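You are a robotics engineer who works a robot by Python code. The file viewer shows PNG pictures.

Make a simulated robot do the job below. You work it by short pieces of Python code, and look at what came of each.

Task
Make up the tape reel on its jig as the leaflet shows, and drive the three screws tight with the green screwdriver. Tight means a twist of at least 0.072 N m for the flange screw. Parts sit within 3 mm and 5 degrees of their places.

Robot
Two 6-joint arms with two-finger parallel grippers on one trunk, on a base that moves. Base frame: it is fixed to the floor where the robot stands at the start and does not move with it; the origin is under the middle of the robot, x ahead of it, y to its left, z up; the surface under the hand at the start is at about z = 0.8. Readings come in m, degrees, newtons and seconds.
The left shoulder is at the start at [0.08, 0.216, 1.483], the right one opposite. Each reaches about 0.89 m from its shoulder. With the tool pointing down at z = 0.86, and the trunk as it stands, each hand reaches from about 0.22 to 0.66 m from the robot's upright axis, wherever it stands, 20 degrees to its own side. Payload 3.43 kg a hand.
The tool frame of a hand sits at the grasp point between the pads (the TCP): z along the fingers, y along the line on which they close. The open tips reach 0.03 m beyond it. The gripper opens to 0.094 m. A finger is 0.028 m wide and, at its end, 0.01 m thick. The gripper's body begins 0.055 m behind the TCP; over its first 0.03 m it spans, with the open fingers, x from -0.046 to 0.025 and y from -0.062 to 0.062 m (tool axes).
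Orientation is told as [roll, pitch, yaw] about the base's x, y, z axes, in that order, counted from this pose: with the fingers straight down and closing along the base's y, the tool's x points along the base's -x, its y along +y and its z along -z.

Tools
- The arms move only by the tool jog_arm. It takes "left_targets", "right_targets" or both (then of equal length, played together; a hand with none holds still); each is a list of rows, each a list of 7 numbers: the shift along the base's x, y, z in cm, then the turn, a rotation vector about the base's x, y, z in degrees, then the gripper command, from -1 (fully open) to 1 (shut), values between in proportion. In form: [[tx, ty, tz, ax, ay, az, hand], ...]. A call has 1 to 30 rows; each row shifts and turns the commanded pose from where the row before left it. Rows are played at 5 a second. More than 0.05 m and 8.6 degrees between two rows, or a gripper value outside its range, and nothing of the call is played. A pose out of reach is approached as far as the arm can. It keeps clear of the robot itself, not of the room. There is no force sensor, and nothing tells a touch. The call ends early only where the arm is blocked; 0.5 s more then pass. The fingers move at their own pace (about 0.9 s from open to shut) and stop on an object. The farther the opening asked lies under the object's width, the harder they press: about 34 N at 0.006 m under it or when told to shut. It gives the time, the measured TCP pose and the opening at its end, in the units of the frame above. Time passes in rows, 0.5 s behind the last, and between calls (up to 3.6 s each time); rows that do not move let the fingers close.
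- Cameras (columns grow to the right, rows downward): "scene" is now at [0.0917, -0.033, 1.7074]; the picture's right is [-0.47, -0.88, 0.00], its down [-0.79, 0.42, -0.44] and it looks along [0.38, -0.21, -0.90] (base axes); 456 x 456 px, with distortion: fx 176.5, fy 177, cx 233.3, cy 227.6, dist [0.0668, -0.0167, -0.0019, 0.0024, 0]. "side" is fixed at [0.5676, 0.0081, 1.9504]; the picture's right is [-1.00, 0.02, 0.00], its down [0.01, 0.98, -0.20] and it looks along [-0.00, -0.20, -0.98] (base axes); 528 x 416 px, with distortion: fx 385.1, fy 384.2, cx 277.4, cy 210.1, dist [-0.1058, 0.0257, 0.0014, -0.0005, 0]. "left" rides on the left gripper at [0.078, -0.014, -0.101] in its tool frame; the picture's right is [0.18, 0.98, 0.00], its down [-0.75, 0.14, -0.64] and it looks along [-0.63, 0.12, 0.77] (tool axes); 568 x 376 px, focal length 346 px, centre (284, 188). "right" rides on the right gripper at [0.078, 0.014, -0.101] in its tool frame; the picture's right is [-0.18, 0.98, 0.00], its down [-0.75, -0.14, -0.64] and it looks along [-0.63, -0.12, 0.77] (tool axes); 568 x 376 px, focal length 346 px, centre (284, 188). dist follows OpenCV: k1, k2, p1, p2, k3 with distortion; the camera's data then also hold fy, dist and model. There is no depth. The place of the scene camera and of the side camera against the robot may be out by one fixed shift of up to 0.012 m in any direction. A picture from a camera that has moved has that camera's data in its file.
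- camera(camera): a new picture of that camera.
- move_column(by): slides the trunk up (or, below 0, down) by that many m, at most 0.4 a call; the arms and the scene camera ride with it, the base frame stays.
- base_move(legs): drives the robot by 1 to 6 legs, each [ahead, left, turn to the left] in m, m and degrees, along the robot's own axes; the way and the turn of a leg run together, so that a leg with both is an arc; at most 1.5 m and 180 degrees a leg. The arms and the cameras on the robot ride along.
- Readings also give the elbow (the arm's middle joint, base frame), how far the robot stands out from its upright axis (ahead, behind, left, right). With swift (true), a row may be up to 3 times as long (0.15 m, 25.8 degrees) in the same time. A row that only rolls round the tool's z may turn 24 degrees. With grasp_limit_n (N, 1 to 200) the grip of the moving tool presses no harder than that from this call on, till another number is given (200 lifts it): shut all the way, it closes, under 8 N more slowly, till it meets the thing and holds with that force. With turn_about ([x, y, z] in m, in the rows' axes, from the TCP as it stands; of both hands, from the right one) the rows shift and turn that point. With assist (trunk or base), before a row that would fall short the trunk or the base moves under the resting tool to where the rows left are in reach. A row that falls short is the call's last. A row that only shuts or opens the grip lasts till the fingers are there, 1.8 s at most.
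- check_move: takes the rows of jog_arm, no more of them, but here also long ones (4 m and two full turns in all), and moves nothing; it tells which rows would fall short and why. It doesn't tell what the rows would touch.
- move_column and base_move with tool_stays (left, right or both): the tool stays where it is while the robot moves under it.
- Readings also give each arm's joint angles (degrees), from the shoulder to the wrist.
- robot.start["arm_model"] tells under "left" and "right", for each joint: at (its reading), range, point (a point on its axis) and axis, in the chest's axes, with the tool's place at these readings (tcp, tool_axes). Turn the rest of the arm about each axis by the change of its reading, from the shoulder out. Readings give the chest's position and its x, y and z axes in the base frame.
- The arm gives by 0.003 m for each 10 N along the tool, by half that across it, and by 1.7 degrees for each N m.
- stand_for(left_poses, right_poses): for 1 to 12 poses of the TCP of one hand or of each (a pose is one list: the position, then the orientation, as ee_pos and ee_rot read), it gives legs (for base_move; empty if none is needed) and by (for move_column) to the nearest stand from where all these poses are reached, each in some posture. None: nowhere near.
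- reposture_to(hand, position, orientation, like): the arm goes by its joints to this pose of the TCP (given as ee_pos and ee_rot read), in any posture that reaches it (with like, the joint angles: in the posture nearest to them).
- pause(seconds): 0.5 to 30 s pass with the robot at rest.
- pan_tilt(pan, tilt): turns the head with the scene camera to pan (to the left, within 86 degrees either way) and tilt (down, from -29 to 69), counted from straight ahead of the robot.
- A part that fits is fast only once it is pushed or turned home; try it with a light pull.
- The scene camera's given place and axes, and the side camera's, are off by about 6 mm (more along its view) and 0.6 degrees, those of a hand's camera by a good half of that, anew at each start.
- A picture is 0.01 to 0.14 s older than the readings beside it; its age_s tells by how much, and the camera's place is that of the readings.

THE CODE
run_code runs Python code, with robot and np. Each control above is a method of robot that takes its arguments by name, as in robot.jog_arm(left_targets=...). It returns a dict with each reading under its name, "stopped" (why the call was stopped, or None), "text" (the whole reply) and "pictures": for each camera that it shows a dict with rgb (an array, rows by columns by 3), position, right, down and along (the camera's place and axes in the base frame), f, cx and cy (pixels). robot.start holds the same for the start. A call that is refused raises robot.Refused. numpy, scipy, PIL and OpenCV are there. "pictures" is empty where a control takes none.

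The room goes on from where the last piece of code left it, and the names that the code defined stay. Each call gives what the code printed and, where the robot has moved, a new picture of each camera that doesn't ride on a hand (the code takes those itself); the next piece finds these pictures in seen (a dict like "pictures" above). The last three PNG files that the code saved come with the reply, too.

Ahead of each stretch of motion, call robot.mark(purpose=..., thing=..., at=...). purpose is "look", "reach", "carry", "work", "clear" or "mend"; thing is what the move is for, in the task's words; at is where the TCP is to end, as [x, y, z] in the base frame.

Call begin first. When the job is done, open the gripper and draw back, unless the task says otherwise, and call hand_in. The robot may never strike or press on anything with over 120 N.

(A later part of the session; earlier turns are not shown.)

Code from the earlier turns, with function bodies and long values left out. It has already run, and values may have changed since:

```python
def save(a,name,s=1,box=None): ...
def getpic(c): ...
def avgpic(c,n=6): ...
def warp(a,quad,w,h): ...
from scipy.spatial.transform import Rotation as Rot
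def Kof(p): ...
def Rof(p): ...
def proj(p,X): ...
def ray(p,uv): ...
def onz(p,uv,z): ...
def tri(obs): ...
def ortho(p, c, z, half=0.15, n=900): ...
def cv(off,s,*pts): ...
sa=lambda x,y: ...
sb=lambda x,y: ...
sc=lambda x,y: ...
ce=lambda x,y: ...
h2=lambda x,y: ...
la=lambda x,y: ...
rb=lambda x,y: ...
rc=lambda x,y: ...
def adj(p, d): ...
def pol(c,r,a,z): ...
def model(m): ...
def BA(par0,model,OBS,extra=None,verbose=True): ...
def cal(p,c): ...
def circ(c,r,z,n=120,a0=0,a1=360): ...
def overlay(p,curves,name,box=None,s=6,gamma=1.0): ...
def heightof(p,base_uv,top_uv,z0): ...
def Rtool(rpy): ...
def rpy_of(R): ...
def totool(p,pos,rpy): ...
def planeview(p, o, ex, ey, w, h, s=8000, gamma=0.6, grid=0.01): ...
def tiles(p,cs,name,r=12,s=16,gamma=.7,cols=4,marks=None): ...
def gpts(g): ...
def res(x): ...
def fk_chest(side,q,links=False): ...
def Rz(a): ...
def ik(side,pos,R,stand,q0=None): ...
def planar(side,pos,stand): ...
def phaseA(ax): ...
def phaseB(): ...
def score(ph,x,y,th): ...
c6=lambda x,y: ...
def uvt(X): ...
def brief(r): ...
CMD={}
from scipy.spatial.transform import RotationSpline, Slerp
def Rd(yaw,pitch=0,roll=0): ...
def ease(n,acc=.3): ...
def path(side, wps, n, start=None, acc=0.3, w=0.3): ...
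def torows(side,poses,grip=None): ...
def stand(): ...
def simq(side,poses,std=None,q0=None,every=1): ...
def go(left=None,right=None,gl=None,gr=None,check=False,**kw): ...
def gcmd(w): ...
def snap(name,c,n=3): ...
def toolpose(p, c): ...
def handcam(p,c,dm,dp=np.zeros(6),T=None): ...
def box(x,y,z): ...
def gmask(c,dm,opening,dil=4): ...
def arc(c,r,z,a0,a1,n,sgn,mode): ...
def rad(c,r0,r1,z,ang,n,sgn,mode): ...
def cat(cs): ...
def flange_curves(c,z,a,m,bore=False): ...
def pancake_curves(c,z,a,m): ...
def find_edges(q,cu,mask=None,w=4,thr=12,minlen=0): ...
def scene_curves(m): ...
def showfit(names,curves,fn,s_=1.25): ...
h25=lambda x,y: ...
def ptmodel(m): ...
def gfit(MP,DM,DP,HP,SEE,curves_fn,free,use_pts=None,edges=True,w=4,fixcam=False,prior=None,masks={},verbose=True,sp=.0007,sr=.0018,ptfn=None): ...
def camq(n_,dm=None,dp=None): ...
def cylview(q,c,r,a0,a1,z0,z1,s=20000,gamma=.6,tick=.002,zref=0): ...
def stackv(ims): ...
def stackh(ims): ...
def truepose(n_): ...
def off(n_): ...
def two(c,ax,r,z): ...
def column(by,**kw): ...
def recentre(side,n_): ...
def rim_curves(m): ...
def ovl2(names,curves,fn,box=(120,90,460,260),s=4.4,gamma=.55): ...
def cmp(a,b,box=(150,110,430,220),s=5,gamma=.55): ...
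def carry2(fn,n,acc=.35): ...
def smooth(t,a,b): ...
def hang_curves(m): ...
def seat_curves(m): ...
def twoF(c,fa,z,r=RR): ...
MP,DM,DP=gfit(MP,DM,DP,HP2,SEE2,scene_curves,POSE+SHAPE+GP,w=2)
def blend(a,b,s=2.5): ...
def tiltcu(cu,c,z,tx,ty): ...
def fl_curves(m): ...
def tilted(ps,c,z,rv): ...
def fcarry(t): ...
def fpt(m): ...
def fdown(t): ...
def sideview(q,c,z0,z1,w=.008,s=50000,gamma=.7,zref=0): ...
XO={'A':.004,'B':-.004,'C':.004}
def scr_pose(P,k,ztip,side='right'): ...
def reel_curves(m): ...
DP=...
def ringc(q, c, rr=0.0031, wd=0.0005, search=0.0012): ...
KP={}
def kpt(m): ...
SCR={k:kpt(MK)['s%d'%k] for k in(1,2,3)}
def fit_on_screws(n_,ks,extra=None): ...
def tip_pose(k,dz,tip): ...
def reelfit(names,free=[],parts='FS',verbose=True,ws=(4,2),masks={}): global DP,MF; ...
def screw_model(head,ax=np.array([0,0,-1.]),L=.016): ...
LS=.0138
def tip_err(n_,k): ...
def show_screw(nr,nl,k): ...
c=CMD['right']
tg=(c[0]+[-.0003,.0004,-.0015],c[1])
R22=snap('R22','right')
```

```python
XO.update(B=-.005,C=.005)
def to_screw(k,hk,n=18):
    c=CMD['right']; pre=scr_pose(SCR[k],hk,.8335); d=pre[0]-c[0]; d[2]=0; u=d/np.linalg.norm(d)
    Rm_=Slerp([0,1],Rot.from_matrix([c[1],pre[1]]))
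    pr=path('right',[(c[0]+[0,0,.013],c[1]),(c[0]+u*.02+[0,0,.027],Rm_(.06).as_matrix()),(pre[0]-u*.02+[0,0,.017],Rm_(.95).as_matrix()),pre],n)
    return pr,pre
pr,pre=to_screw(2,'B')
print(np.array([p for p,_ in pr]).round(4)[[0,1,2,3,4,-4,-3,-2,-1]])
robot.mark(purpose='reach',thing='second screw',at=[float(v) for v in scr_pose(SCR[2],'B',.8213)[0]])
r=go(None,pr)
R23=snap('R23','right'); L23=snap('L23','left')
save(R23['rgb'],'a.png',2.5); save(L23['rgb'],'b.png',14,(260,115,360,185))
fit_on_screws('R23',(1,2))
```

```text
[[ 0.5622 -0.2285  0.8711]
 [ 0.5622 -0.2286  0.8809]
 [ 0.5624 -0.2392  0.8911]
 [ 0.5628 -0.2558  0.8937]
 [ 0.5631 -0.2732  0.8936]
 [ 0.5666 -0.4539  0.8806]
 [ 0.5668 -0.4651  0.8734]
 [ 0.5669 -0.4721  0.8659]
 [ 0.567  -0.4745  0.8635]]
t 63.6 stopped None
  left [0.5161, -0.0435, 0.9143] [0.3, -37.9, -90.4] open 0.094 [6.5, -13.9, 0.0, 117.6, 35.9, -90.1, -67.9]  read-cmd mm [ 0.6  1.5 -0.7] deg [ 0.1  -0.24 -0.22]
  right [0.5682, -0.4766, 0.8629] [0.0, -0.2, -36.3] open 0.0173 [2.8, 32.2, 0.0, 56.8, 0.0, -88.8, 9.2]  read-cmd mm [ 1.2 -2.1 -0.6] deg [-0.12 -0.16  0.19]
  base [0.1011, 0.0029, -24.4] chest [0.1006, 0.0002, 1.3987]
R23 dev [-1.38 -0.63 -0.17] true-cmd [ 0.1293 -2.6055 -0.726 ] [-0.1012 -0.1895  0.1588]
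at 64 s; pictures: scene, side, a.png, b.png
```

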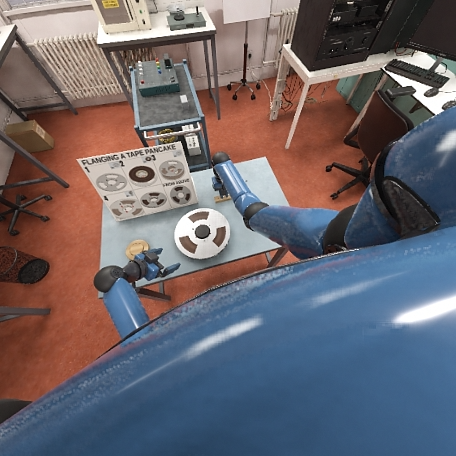

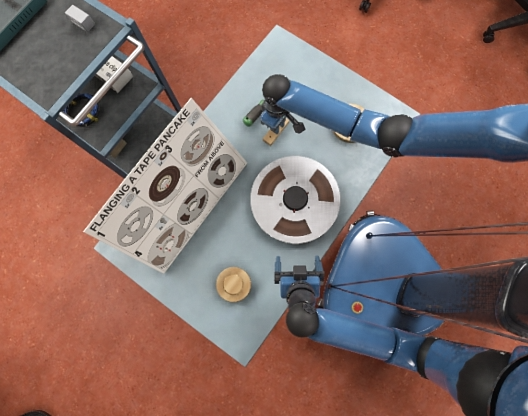

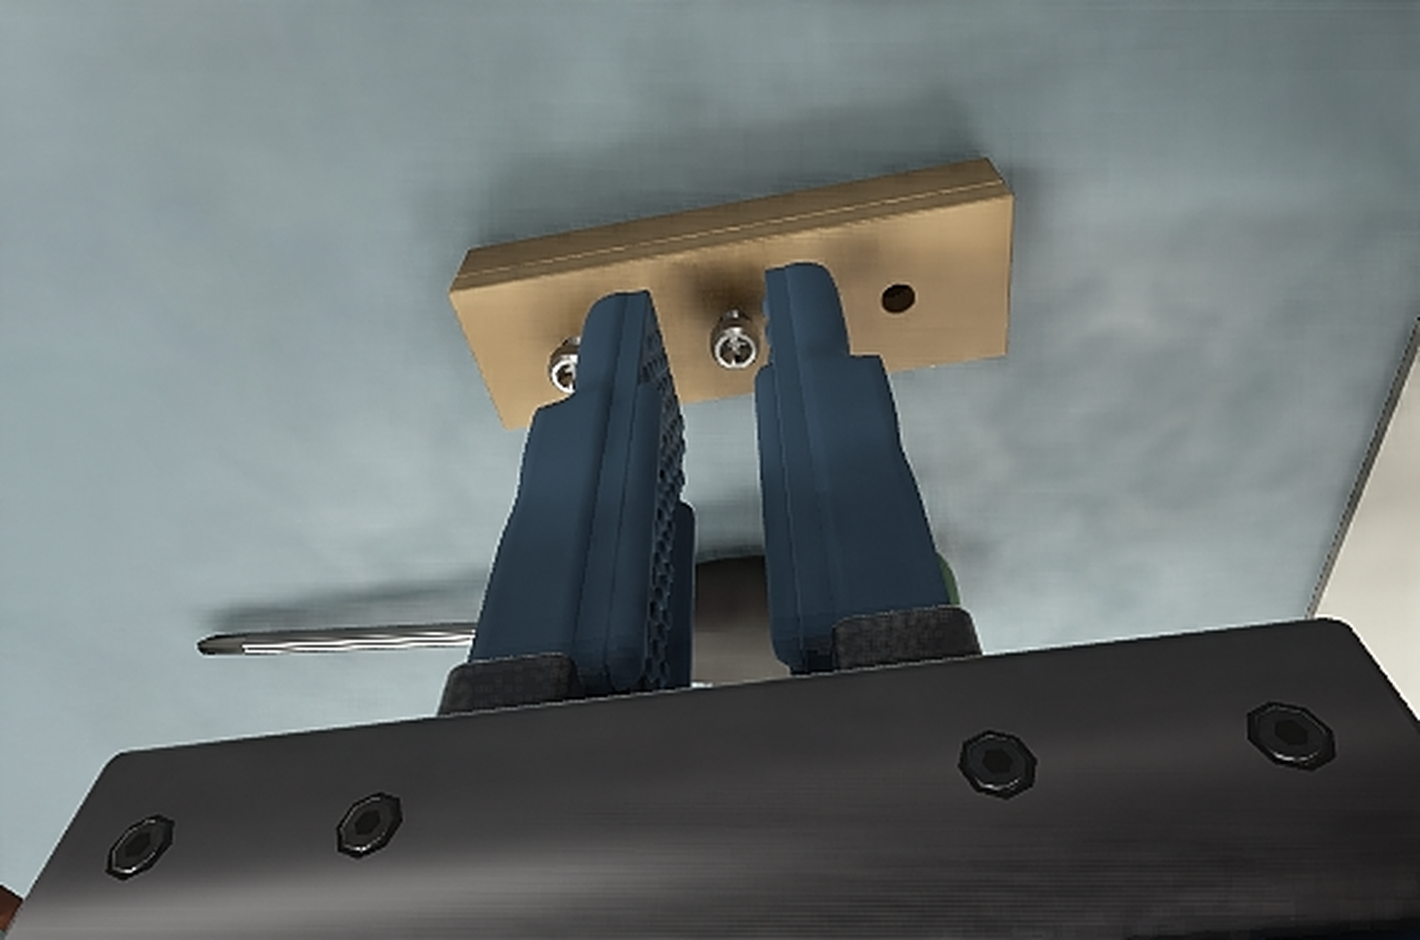

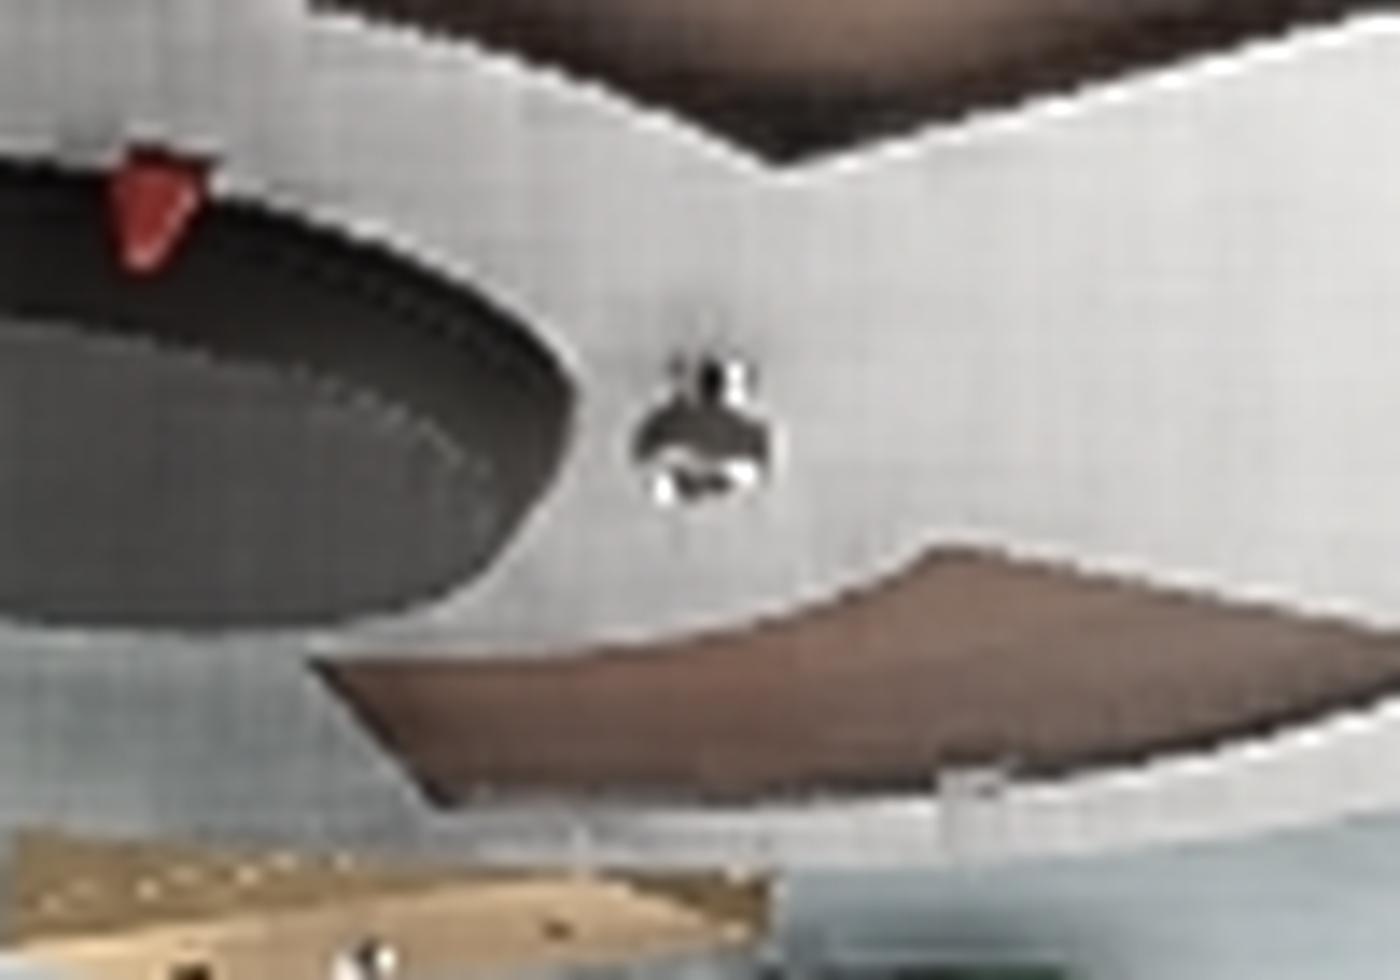

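```python
def kpt(m):
    a=np.radians(m['ka']); e=np.array([np.cos(a),np.sin(a),0]); f=np.array([np.sin(a),-np.cos(a),0]); c=np.array([m['kx'],m['ky'],m['kz']]); b=c-[0,0,m['kh']]
    o={'s1':c-m['kd']*e,'s2':c,'s3':c+m['kd']*e,'h1':b-m['kd']*e,'h2':b,'h3':b+m['kd']*e}
    o.update(c1=b+m['kl']*e+m['kw']*f,c2=b+m['kl']*e-m['kw']*f,c3=b-m['kl']*e-m['kw']*f,c4=b-m['kl']*e+m['kw']*f); return o
MK=dict(kx=.571,ky=-.4774,kz=.8271,ka=53.57,kd=.03,kh=.0093,kl=.0497,kw=.0156)
KP['c2']={'R14':h25(323,135),'R15':h25(291,171),'R9':np.array([1048/14,165+768/14]),'R23':h25(1014,195)}
KP['c1']['R23']=h25(1006,354); KP['c3']={'R23':h25(450,291),'R2':np.array([20+500/9,20+119/9])}; KP['c4']={'R23':h25(508,430),'R2':np.array([20+165/9,20+260/9])}
KP['h3']={'R23':h25(898,298)}; q=camq('R23'); KP['s2']['R23']=proj(q,ringc(q,SCR[2],search=.0018))[0]
MK,_,DPk=gfit(MK,DM,DP,['R23','R16'],{n_:'' for n_ in('R14','R15','R2','R9')},None,list(MK),use_pts=KP,ptfn=kpt,edges=False,fixcam=True,sr=.001,prior={'kd':(.03,.0001),'kz':(.8271,.0002)})
DP['R23']=DPk['R23']; SCR={k:kpt(MK)['s%d'%k] for k in(1,2,3)}; print(SCR,off('R23'))
t,R=truepose('R23'); print('screw in tool',R.T@(ringc(camq('R23'),SCR[2])-t))
```

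```text
kx=0.5712(0.0001), ky=-0.4775(0.0001), kz=0.8270(0.0002), ka=53.5997(0.1062), kd=0.0299(0.0001), kh=0.0094(0.0002), kl=0.0498(0.0001), kw=0.0157(0.0001)
R23 [-1.56 -0.56  0.31] [-0.    0.01 -0.  ]
R16 [-0.17 -0.06  0.13] [-0.  0.  0.]
{1: array([ 0.5534, -0.5016,  0.827 ]), 2: array([ 0.5712, -0.4775,  0.827 ]), 3: array([ 0.5889, -0.4534,  0.827 ])} (array([-0.0461, -2.5284, -0.2438]), array([-0.1031, -0.1822,  0.1613]))
screw in tool [-0.0036  0.002   0.0363]
at 64 s; pictures: none, as the robot has not moved
```

```python
recentre('right','R23')
tg=scr_pose(SCR[2],'B',.8213); c=CMD['right']
pr=path('right',[((tg[0]*[1,1,0])+[0,0,c[0][2]-.005],tg[1]),tg],4)+[tg]*2
r=go(None,pr,None,[gcmd(.017)]*5+[1.],grasp_limit_n=6)
R24=snap('R24','right')
save(R24['rgb'],'a.png',5,(160,60,440,200))
```

```text
t 66.2 stopped None
  left [0.5161, -0.0435, 0.9144] [0.3, -37.9, -90.4] open 0.094 [6.5, -13.9, 0.0, 117.6, 35.9, -90.1, -67.9]  read-cmd mm [ 0.6  1.5 -0.6] deg [ 0.1  -0.24 -0.22]
  right [0.5679, -0.4727, 0.8516] [0.0, -0.2, -36.3] open 0.0083 [2.4, 32.3, 0.0, 54.5, 0.0, -86.6, 9.5]  read-cmd mm [0.8 1.8 0.3] deg [-0.12 -0.16  0.19]
  base [0.1011, 0.0029, -24.4] chest [0.1005, 0.0003, 1.3987]
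at 66 s; pictures: scene, side, a.png
```

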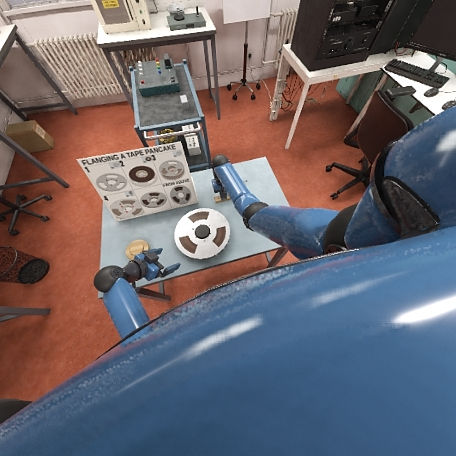

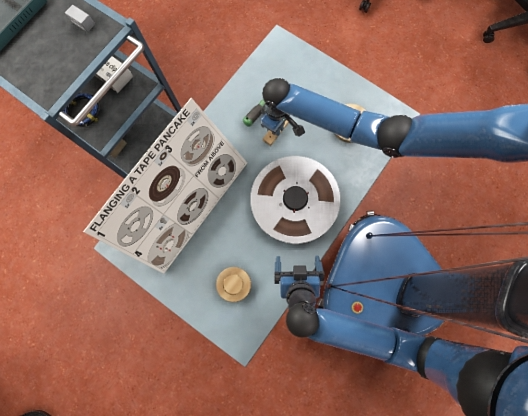

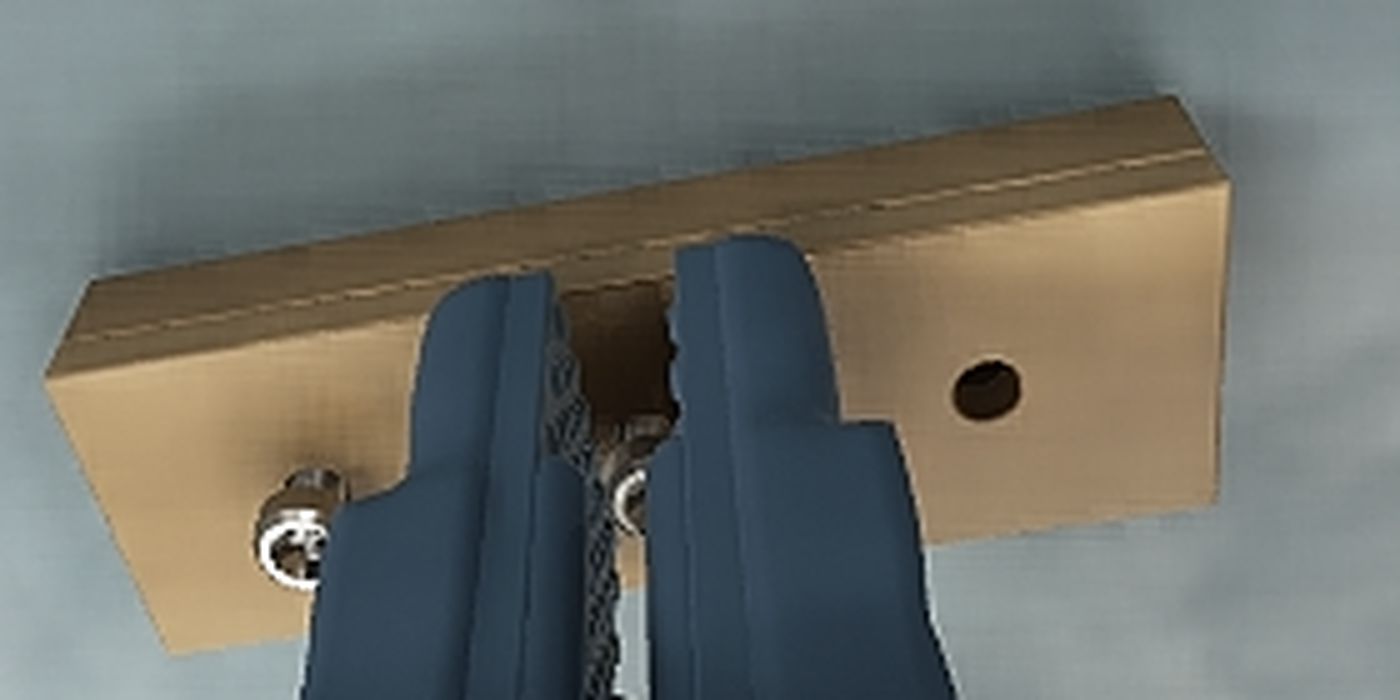

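```python
def fit_on_block(n_,P_):
    _,_,d=gfit(MK,DM,DP,[n_],{},None,[],use_pts={k:{n_:v} for k,v in P_.items()},ptfn=kpt,edges=False,fixcam=True,sr=.001,verbose=True); DP[n_]=d[n_]; print('true-cmd',*off(n_))
a5=lambda x,y: np.array([160+x/5,60+y/5])
fit_on_block('R24',dict(c1=a5(1218,501),c2=a5(1231,181),c3=a5(45,380),c4=a5(168,657),h3=a5(987,390)))
t,R=truepose('R24'); HEAD=R.T@(SCR[2]-t); print(HEAD)
overlay(camq('R24'),screw_model(SCR[2],np.array([0,0,-1.]),.0094),'a.png',(265,130,310,180),20,.5)
```

```text
R24 [-0.93 -0.26 -0.3 ] [ 0.01 -0.   -0.02]
true-cmd [-0.1438  0.9653 -0.1716] [-0.1142 -0.1306  0.1226]
[-0.0056 -0.0007  0.0241]
at 66 s; pictures: a.png
```

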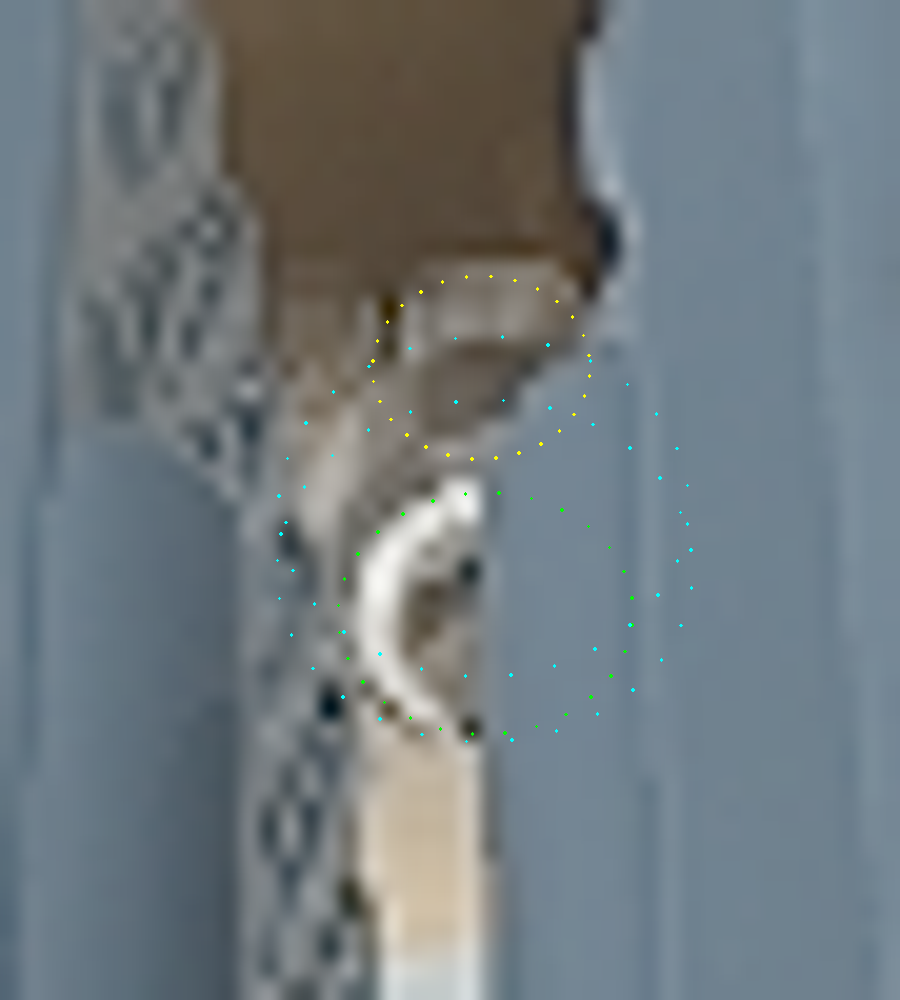

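```python
HEAD=np.array([-.0055,0,.0241]); TIP=HEAD+[0,0,LS]
def carry_screw(hk,n=20):
    tg=tip_pose(hk,.007,TIP); c=CMD['right']; d=tg[0]-c[0]; d[2]=0; u=d/np.linalg.norm(d)
    return path('right',[(c[0]+[0,0,.013],c[1]),(c[0]+u*.02+[0,0,.036],c[1]),(tg[0]-u*.012+[0,0,.013],tg[1]),tg],n)
pr=carry_screw('B'); print(np.array([p+R@TIP for p,R in pr]).round(4)[-9:])
robot.mark(purpose='carry',thing='second screw',at=[float(v) for v in tip_pose('B',-.005,TIP)[0]])
r=go(None,pr)
R25=snap('R25','right'); L25=snap('L25','left')
reelfit(['R25','L25'],parts='F',ws=(5,3,2)); e=tip_err('R25','B'); show_screw('R25','L25','B'); save(R25['rgb'],'b.png',2.5)
```

```text
[[ 0.513  -0.319   0.853 ]
 [ 0.5057 -0.2992  0.8531]
 [ 0.4987 -0.2802  0.8532]
 [ 0.4921 -0.2624  0.8533]
 [ 0.4865 -0.2471  0.8533]
 [ 0.482  -0.2352  0.8533]
 [ 0.479  -0.2271  0.8495]
 [ 0.4774 -0.2225  0.8425]
 [ 0.4768 -0.221   0.8403]]
t 70.6 stopped None
  left [0.5161, -0.0435, 0.9144] [0.3, -37.9, -90.4] open 0.094 [6.5, -13.9, 0.0, 117.6, 35.9, -90.1, -67.9]  read-cmd mm [ 0.6  1.5 -0.6] deg [ 0.1  -0.24 -0.22]
  right [0.4729, -0.2158, 0.8785] [-0.1, -0.2, -36.4] open 0.0082 [-26.5, 5.4, 0.0, 98.8, -0.1, -104.1, 38.4]  read-cmd mm [0.5 1.9 0.3] deg [-0.2  -0.1   0.09]
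  base [0.1011, 0.0029, -24.4] chest [0.1005, 0.0003, 1.3987]
R25F:94/0.12  L25F:101/0.15  

R25 [-0.85 -0.26  0.71] [ 0.04 -0.06 -0.02]
L25 [-0.32 -0.18  0.44] [ 0.04  0.01 -0.01]
tip-hole mm [0.64 1.63 6.97]
at 71 s; pictures: scene, side, a.png, b.png
```

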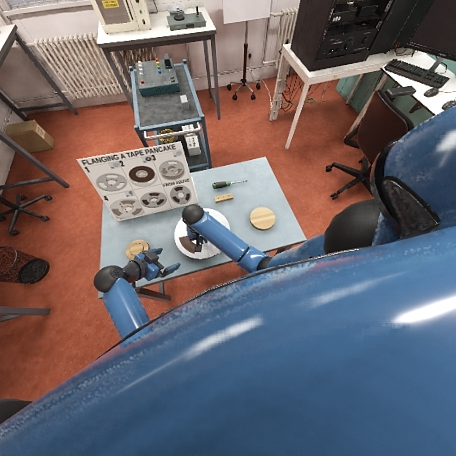

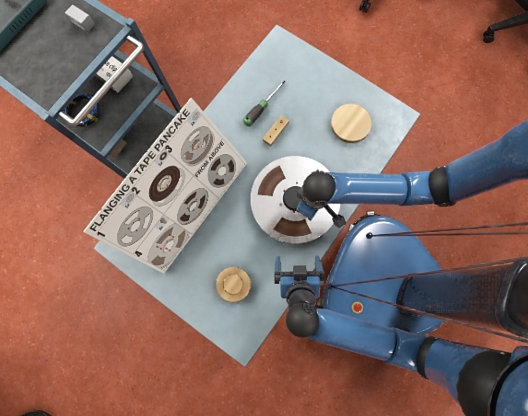

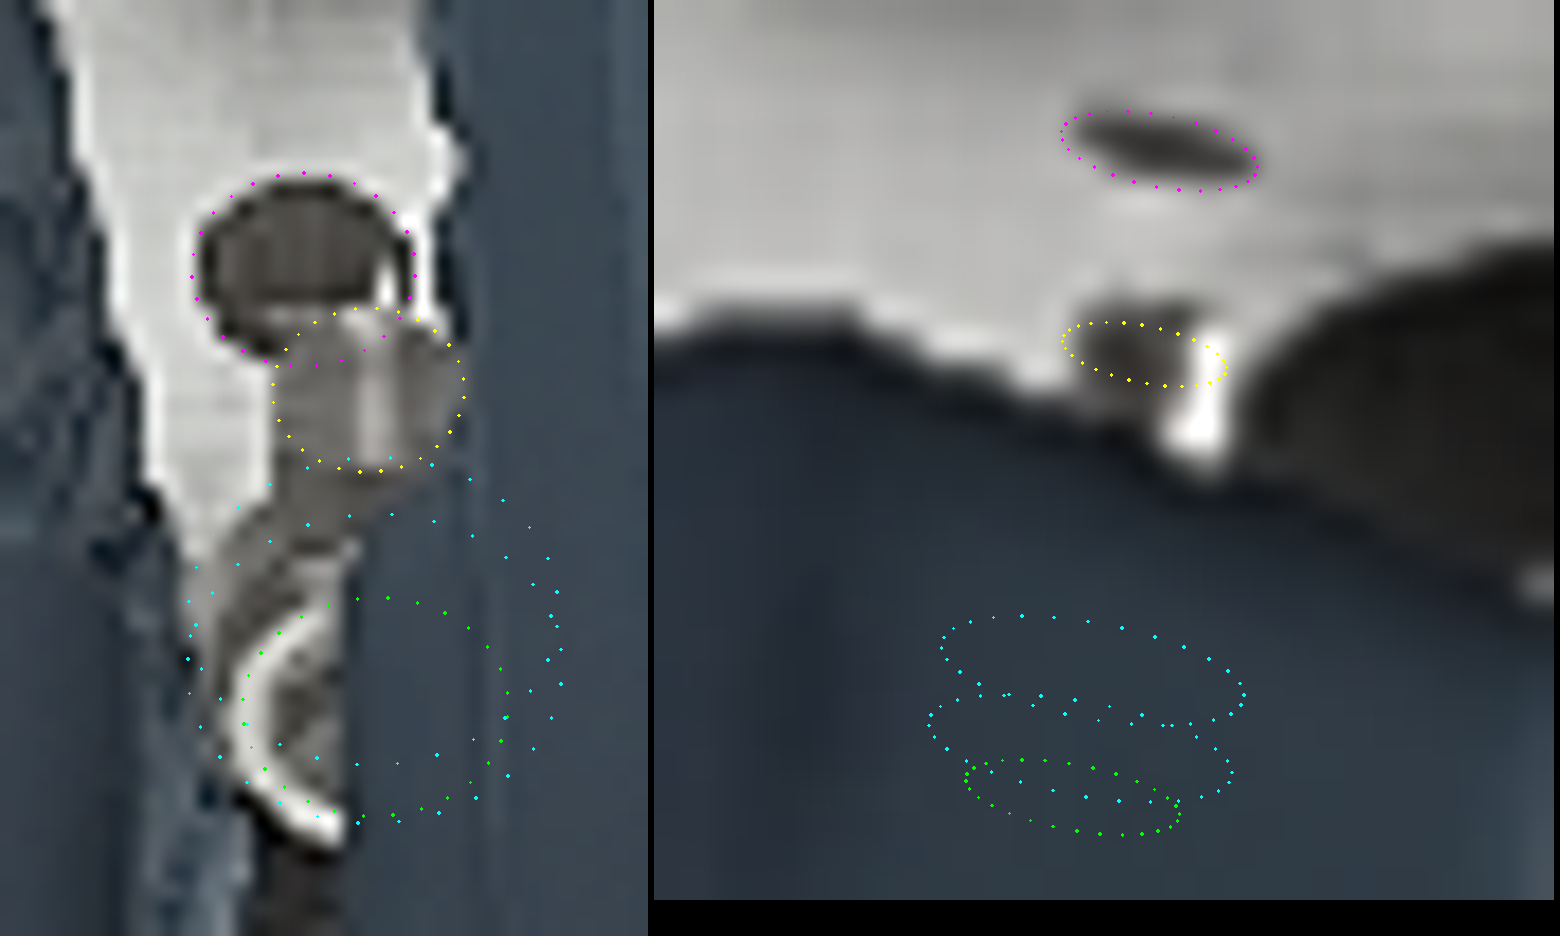

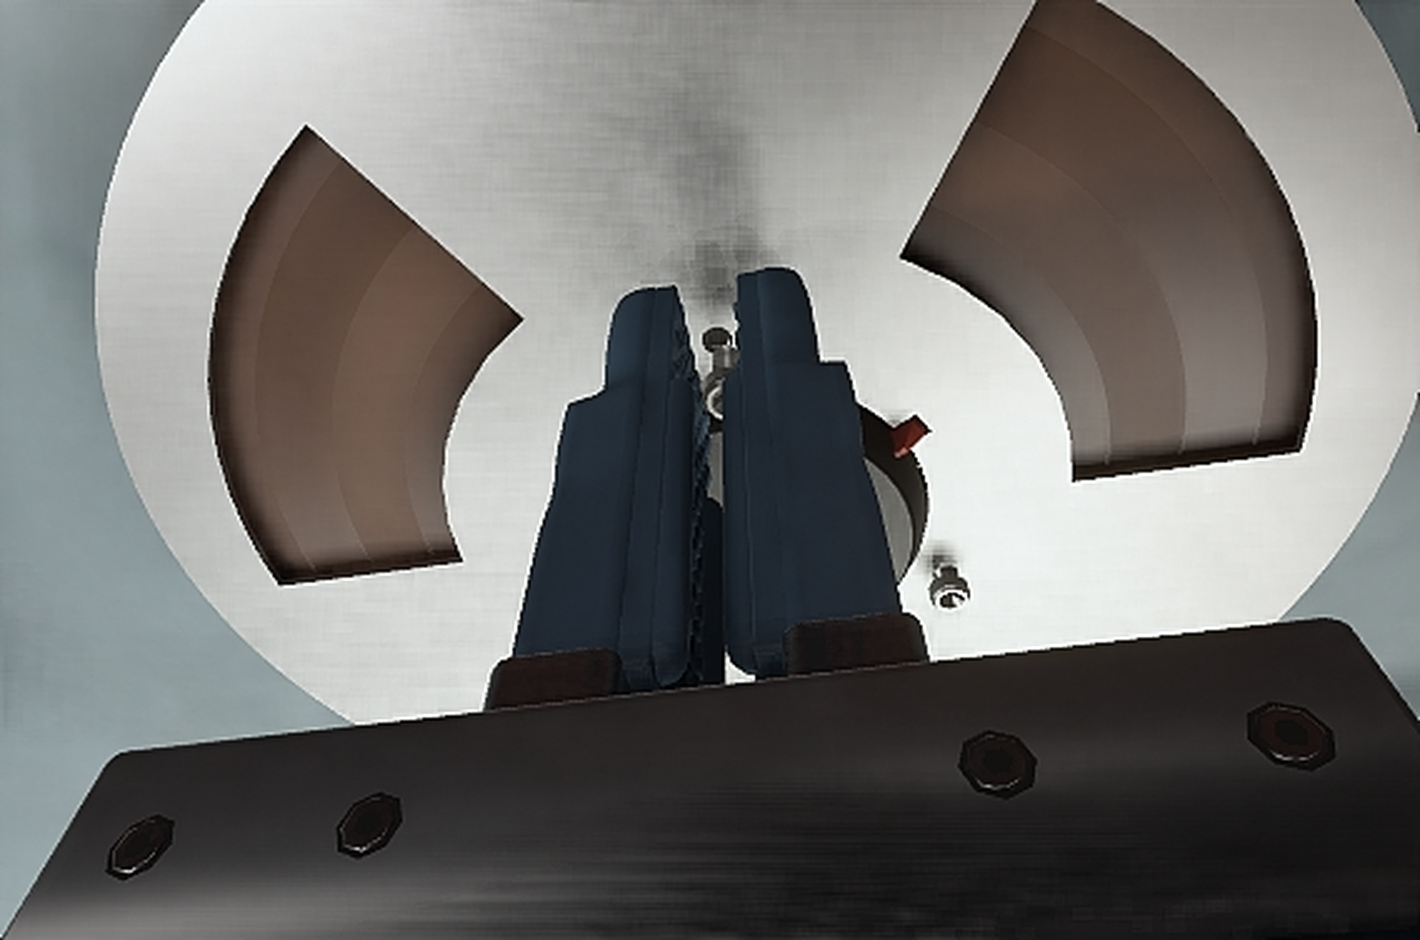

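```python
HEAD=np.array([-.0059,0,.0245]); TIP=HEAD+[0,0,LS]
c=CMD['right']; tg=(c[0]+[-.0008,-.0013,-.005],c[1])
r=go(None,path('right',[tg],3))
R26=snap('R26','right'); L26=snap('L26','left')
reelfit(['R26','L26'],parts='F',ws=(5,3,2)); e=tip_err('R26','B'); show_screw('R26','L26','B')
```

```text
t 71.5 stopped None
  left [0.5161, -0.0435, 0.9143] [0.3, -37.9, -90.4] open 0.094 [6.5, -13.9, 0.0, 117.6, 35.9, -90.1, -67.9]  read-cmd mm [ 0.6  1.5 -0.7] deg [ 0.1  -0.24 -0.22]
  right [0.4727, -0.2173, 0.8727] [0.0, -0.1, -36.2] open 0.0082 [-26.2, 5.2, 0.0, 98.2, -0.1, -103.3, 38.1]  read-cmd mm [ 1.1  1.7 -0.5] deg [-0.06 -0.08  0.29]
  base [0.1011, 0.0029, -24.4] chest [0.1006, 0.0002, 1.3987]
R26F:86/0.11  L26F:98/0.17  

R26 [-1.63 -0.26  1.13] [-0.03 -0.03 -0.07]
L26 [-0.18 -0.46  0.3 ] [0.04 0.01 0.01]
tip-hole mm [-0.01 -0.45  1.67]
at 71 s; pictures: scene, side, a.png
```

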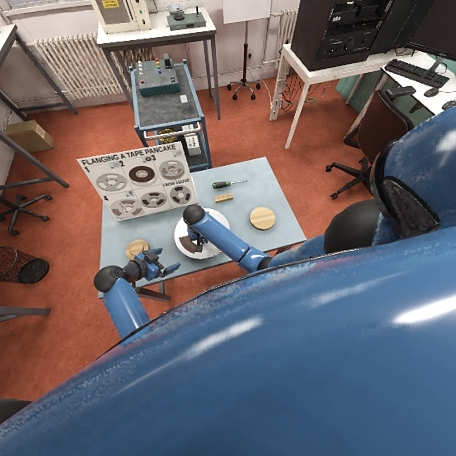

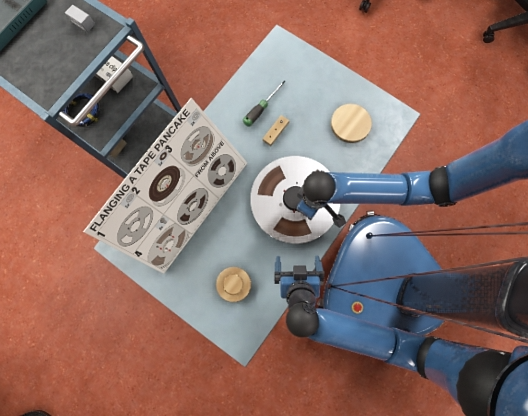

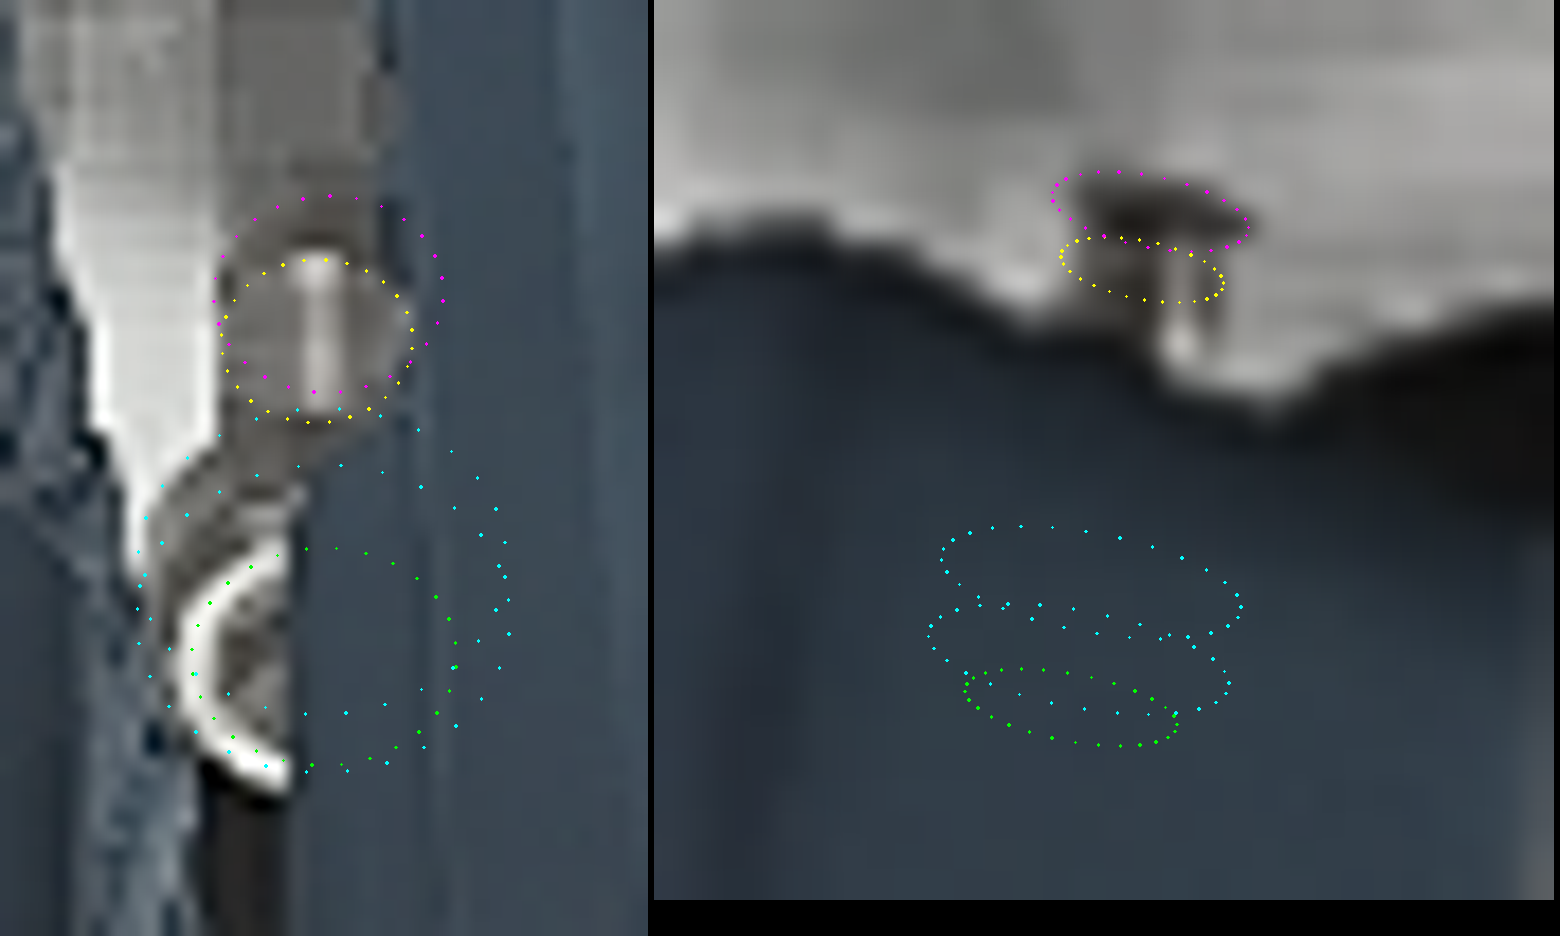

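```python
c=CMD['right']; tg=(c[0]+[0,.00005,-.0072],c[1])
r=go(None,path('right',[tg],6))
R27=snap('R27','right'); L27=snap('L27','left')
reelfit(['R27','L27'],parts='F',ws=(5,3,2)); e=tip_err('R27','B'); show_screw('R27','L27','B')
```

```text
t 72.9 stopped None
  left [0.516, -0.0435, 0.9144] [0.3, -37.9, -90.4] open 0.094 [6.5, -13.9, 0.0, 117.6, 35.9, -90.1, -67.9]  read-cmd mm [ 0.5  1.5 -0.6] deg [ 0.1  -0.24 -0.22]
  right [0.4724, -0.2176, 0.8656] [0.0, -0.1, -36.2] open 0.0082 [-26.2, 5.1, 0.0, 97.0, -0.1, -102.0, 38.1]  read-cmd mm [ 0.8  1.4 -0.4] deg [-0.06 -0.08  0.29]
  base [0.101, 0.0029, -24.4] chest [0.1004, 0.0003, 1.3987]
R27F:77/0.10  L27F:87/0.15  

R27 [-1.2  -0.85  0.11] [-0.    0.02 -0.06]
L27 [-0.09 -0.47  0.35] [0.04 0.04 0.01]
tip-hole mm [ 0.12 -0.57 -6.02]
at 73 s; pictures: scene, side, a.png
```

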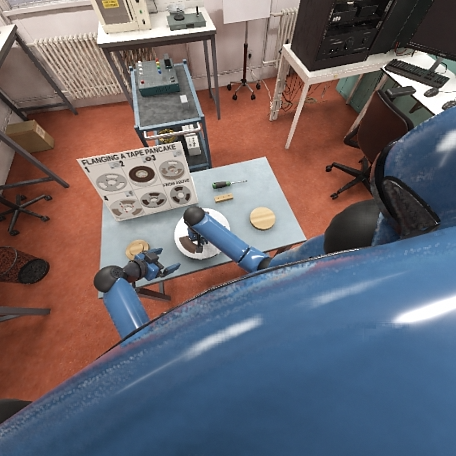

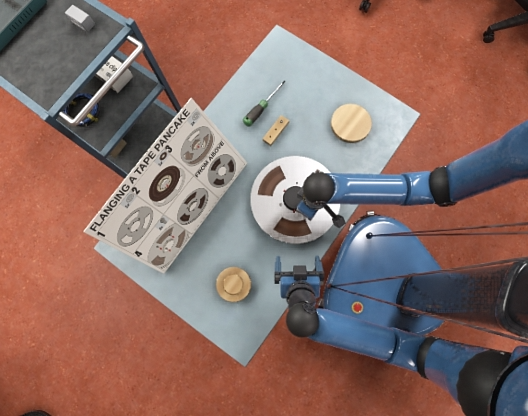

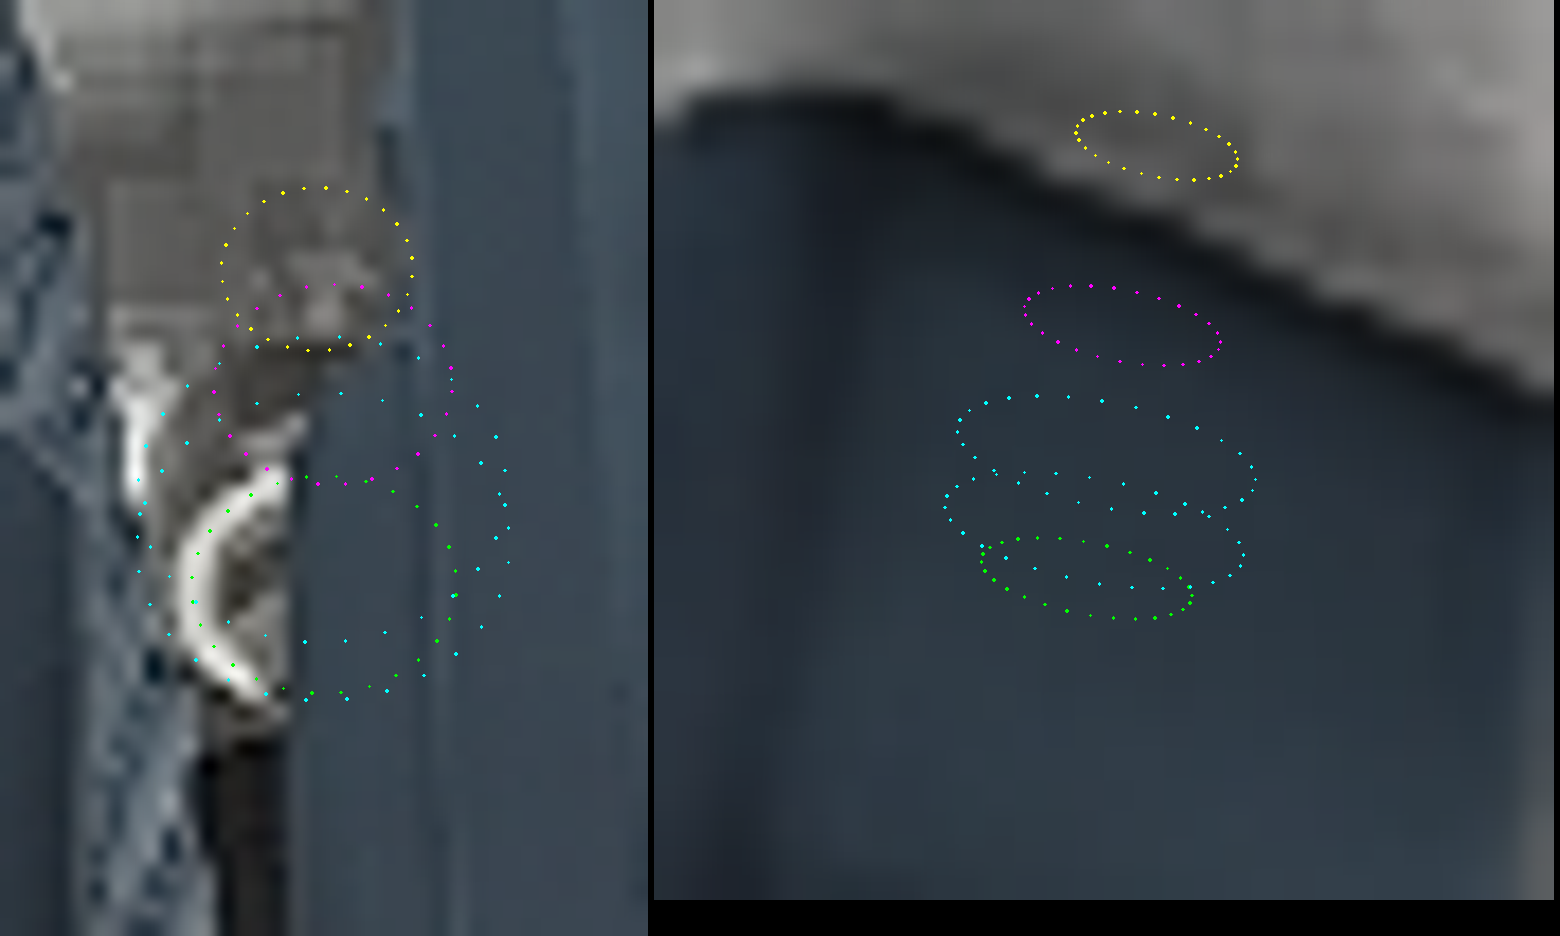

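```python
robot.mark(purpose='clear',thing='second screw',at=[float(v) for v in CMD['right'][0]+[0,0,.02]])
r=go(None,[CMD['right']],None,gcmd(.017))
R28=snap('R28','right')
recentre('right','R27')
pr,pre=to_screw(1,'C',20)
print(np.array([p for p,_ in pr]).round(4)[[0,1,2,3,4,-4,-3,-2,-1]])
if r['right_opening']>.015:
    robot.mark(purpose='reach',thing='third screw',at=[float(v) for v in scr_pose(SCR[1],'C',.8213)[0]])
    r=go(None,pr)
    R29=snap('R29','right'); L29=snap('L29','left')
    save(R29['rgb'],'a.png',2.5); save(L29['rgb'][::-1,::-1].copy(),'b.png',12,(240,200,370,270))
```

```text
t 73.5 stopped None
  left [0.5162, -0.0435, 0.9143] [0.3, -37.9, -90.4] open 0.094 [6.5, -13.9, 0.0, 117.6, 35.9, -90.1, -67.9]  read-cmd mm [ 0.7  1.5 -0.7] deg [ 0.1  -0.24 -0.22]
  right [0.4727, -0.2177, 0.8654] [0.0, -0.2, -36.2] open 0.017 [-26.2, 5.1, 0.0, 97.0, -0.1, -101.9, 38.1]  read-cmd mm [ 1.1  1.3 -0.6] deg [-0.12 -0.16  0.29]
  base [0.1011, 0.0029, -24.4] chest [0.1007, 0.0002, 1.3987]
[[ 0.4721 -0.218   0.8696]
 [ 0.4721 -0.218   0.8791]
 [ 0.4745 -0.2267  0.8891]
 [ 0.479  -0.2427  0.8926]
 [ 0.4837 -0.2597  0.8925]
 [ 0.5476 -0.4879  0.8804]
 [ 0.5505 -0.4982  0.8728]
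 [ 0.5522 -0.5044  0.8657]
 [ 0.5528 -0.5065  0.8635]]
t 77.8 stopped None
  left [0.5162, -0.0436, 0.9143] [0.3, -37.9, -90.4] open 0.094 [6.5, -13.9, 0.0, 117.6, 35.9, -90.1, -67.9]  read-cmd mm [ 0.7  1.4 -0.7] deg [ 0.1  -0.24 -0.22]
  right [0.5537, -0.5048, 0.8625] [-0.1, 0.2, -96.4] open 0.017 [6.2, 32.8, 0.0, 55.9, 0.2, -88.8, 65.8]  read-cmd mm [ 0.9  1.7 -1. ] deg [0.21 0.08 0.09]
  base [0.1011, 0.0029, -24.4] chest [0.1006, 0.0001, 1.3987]
at 78 s; pictures: scene, side, a.png, b.png
```

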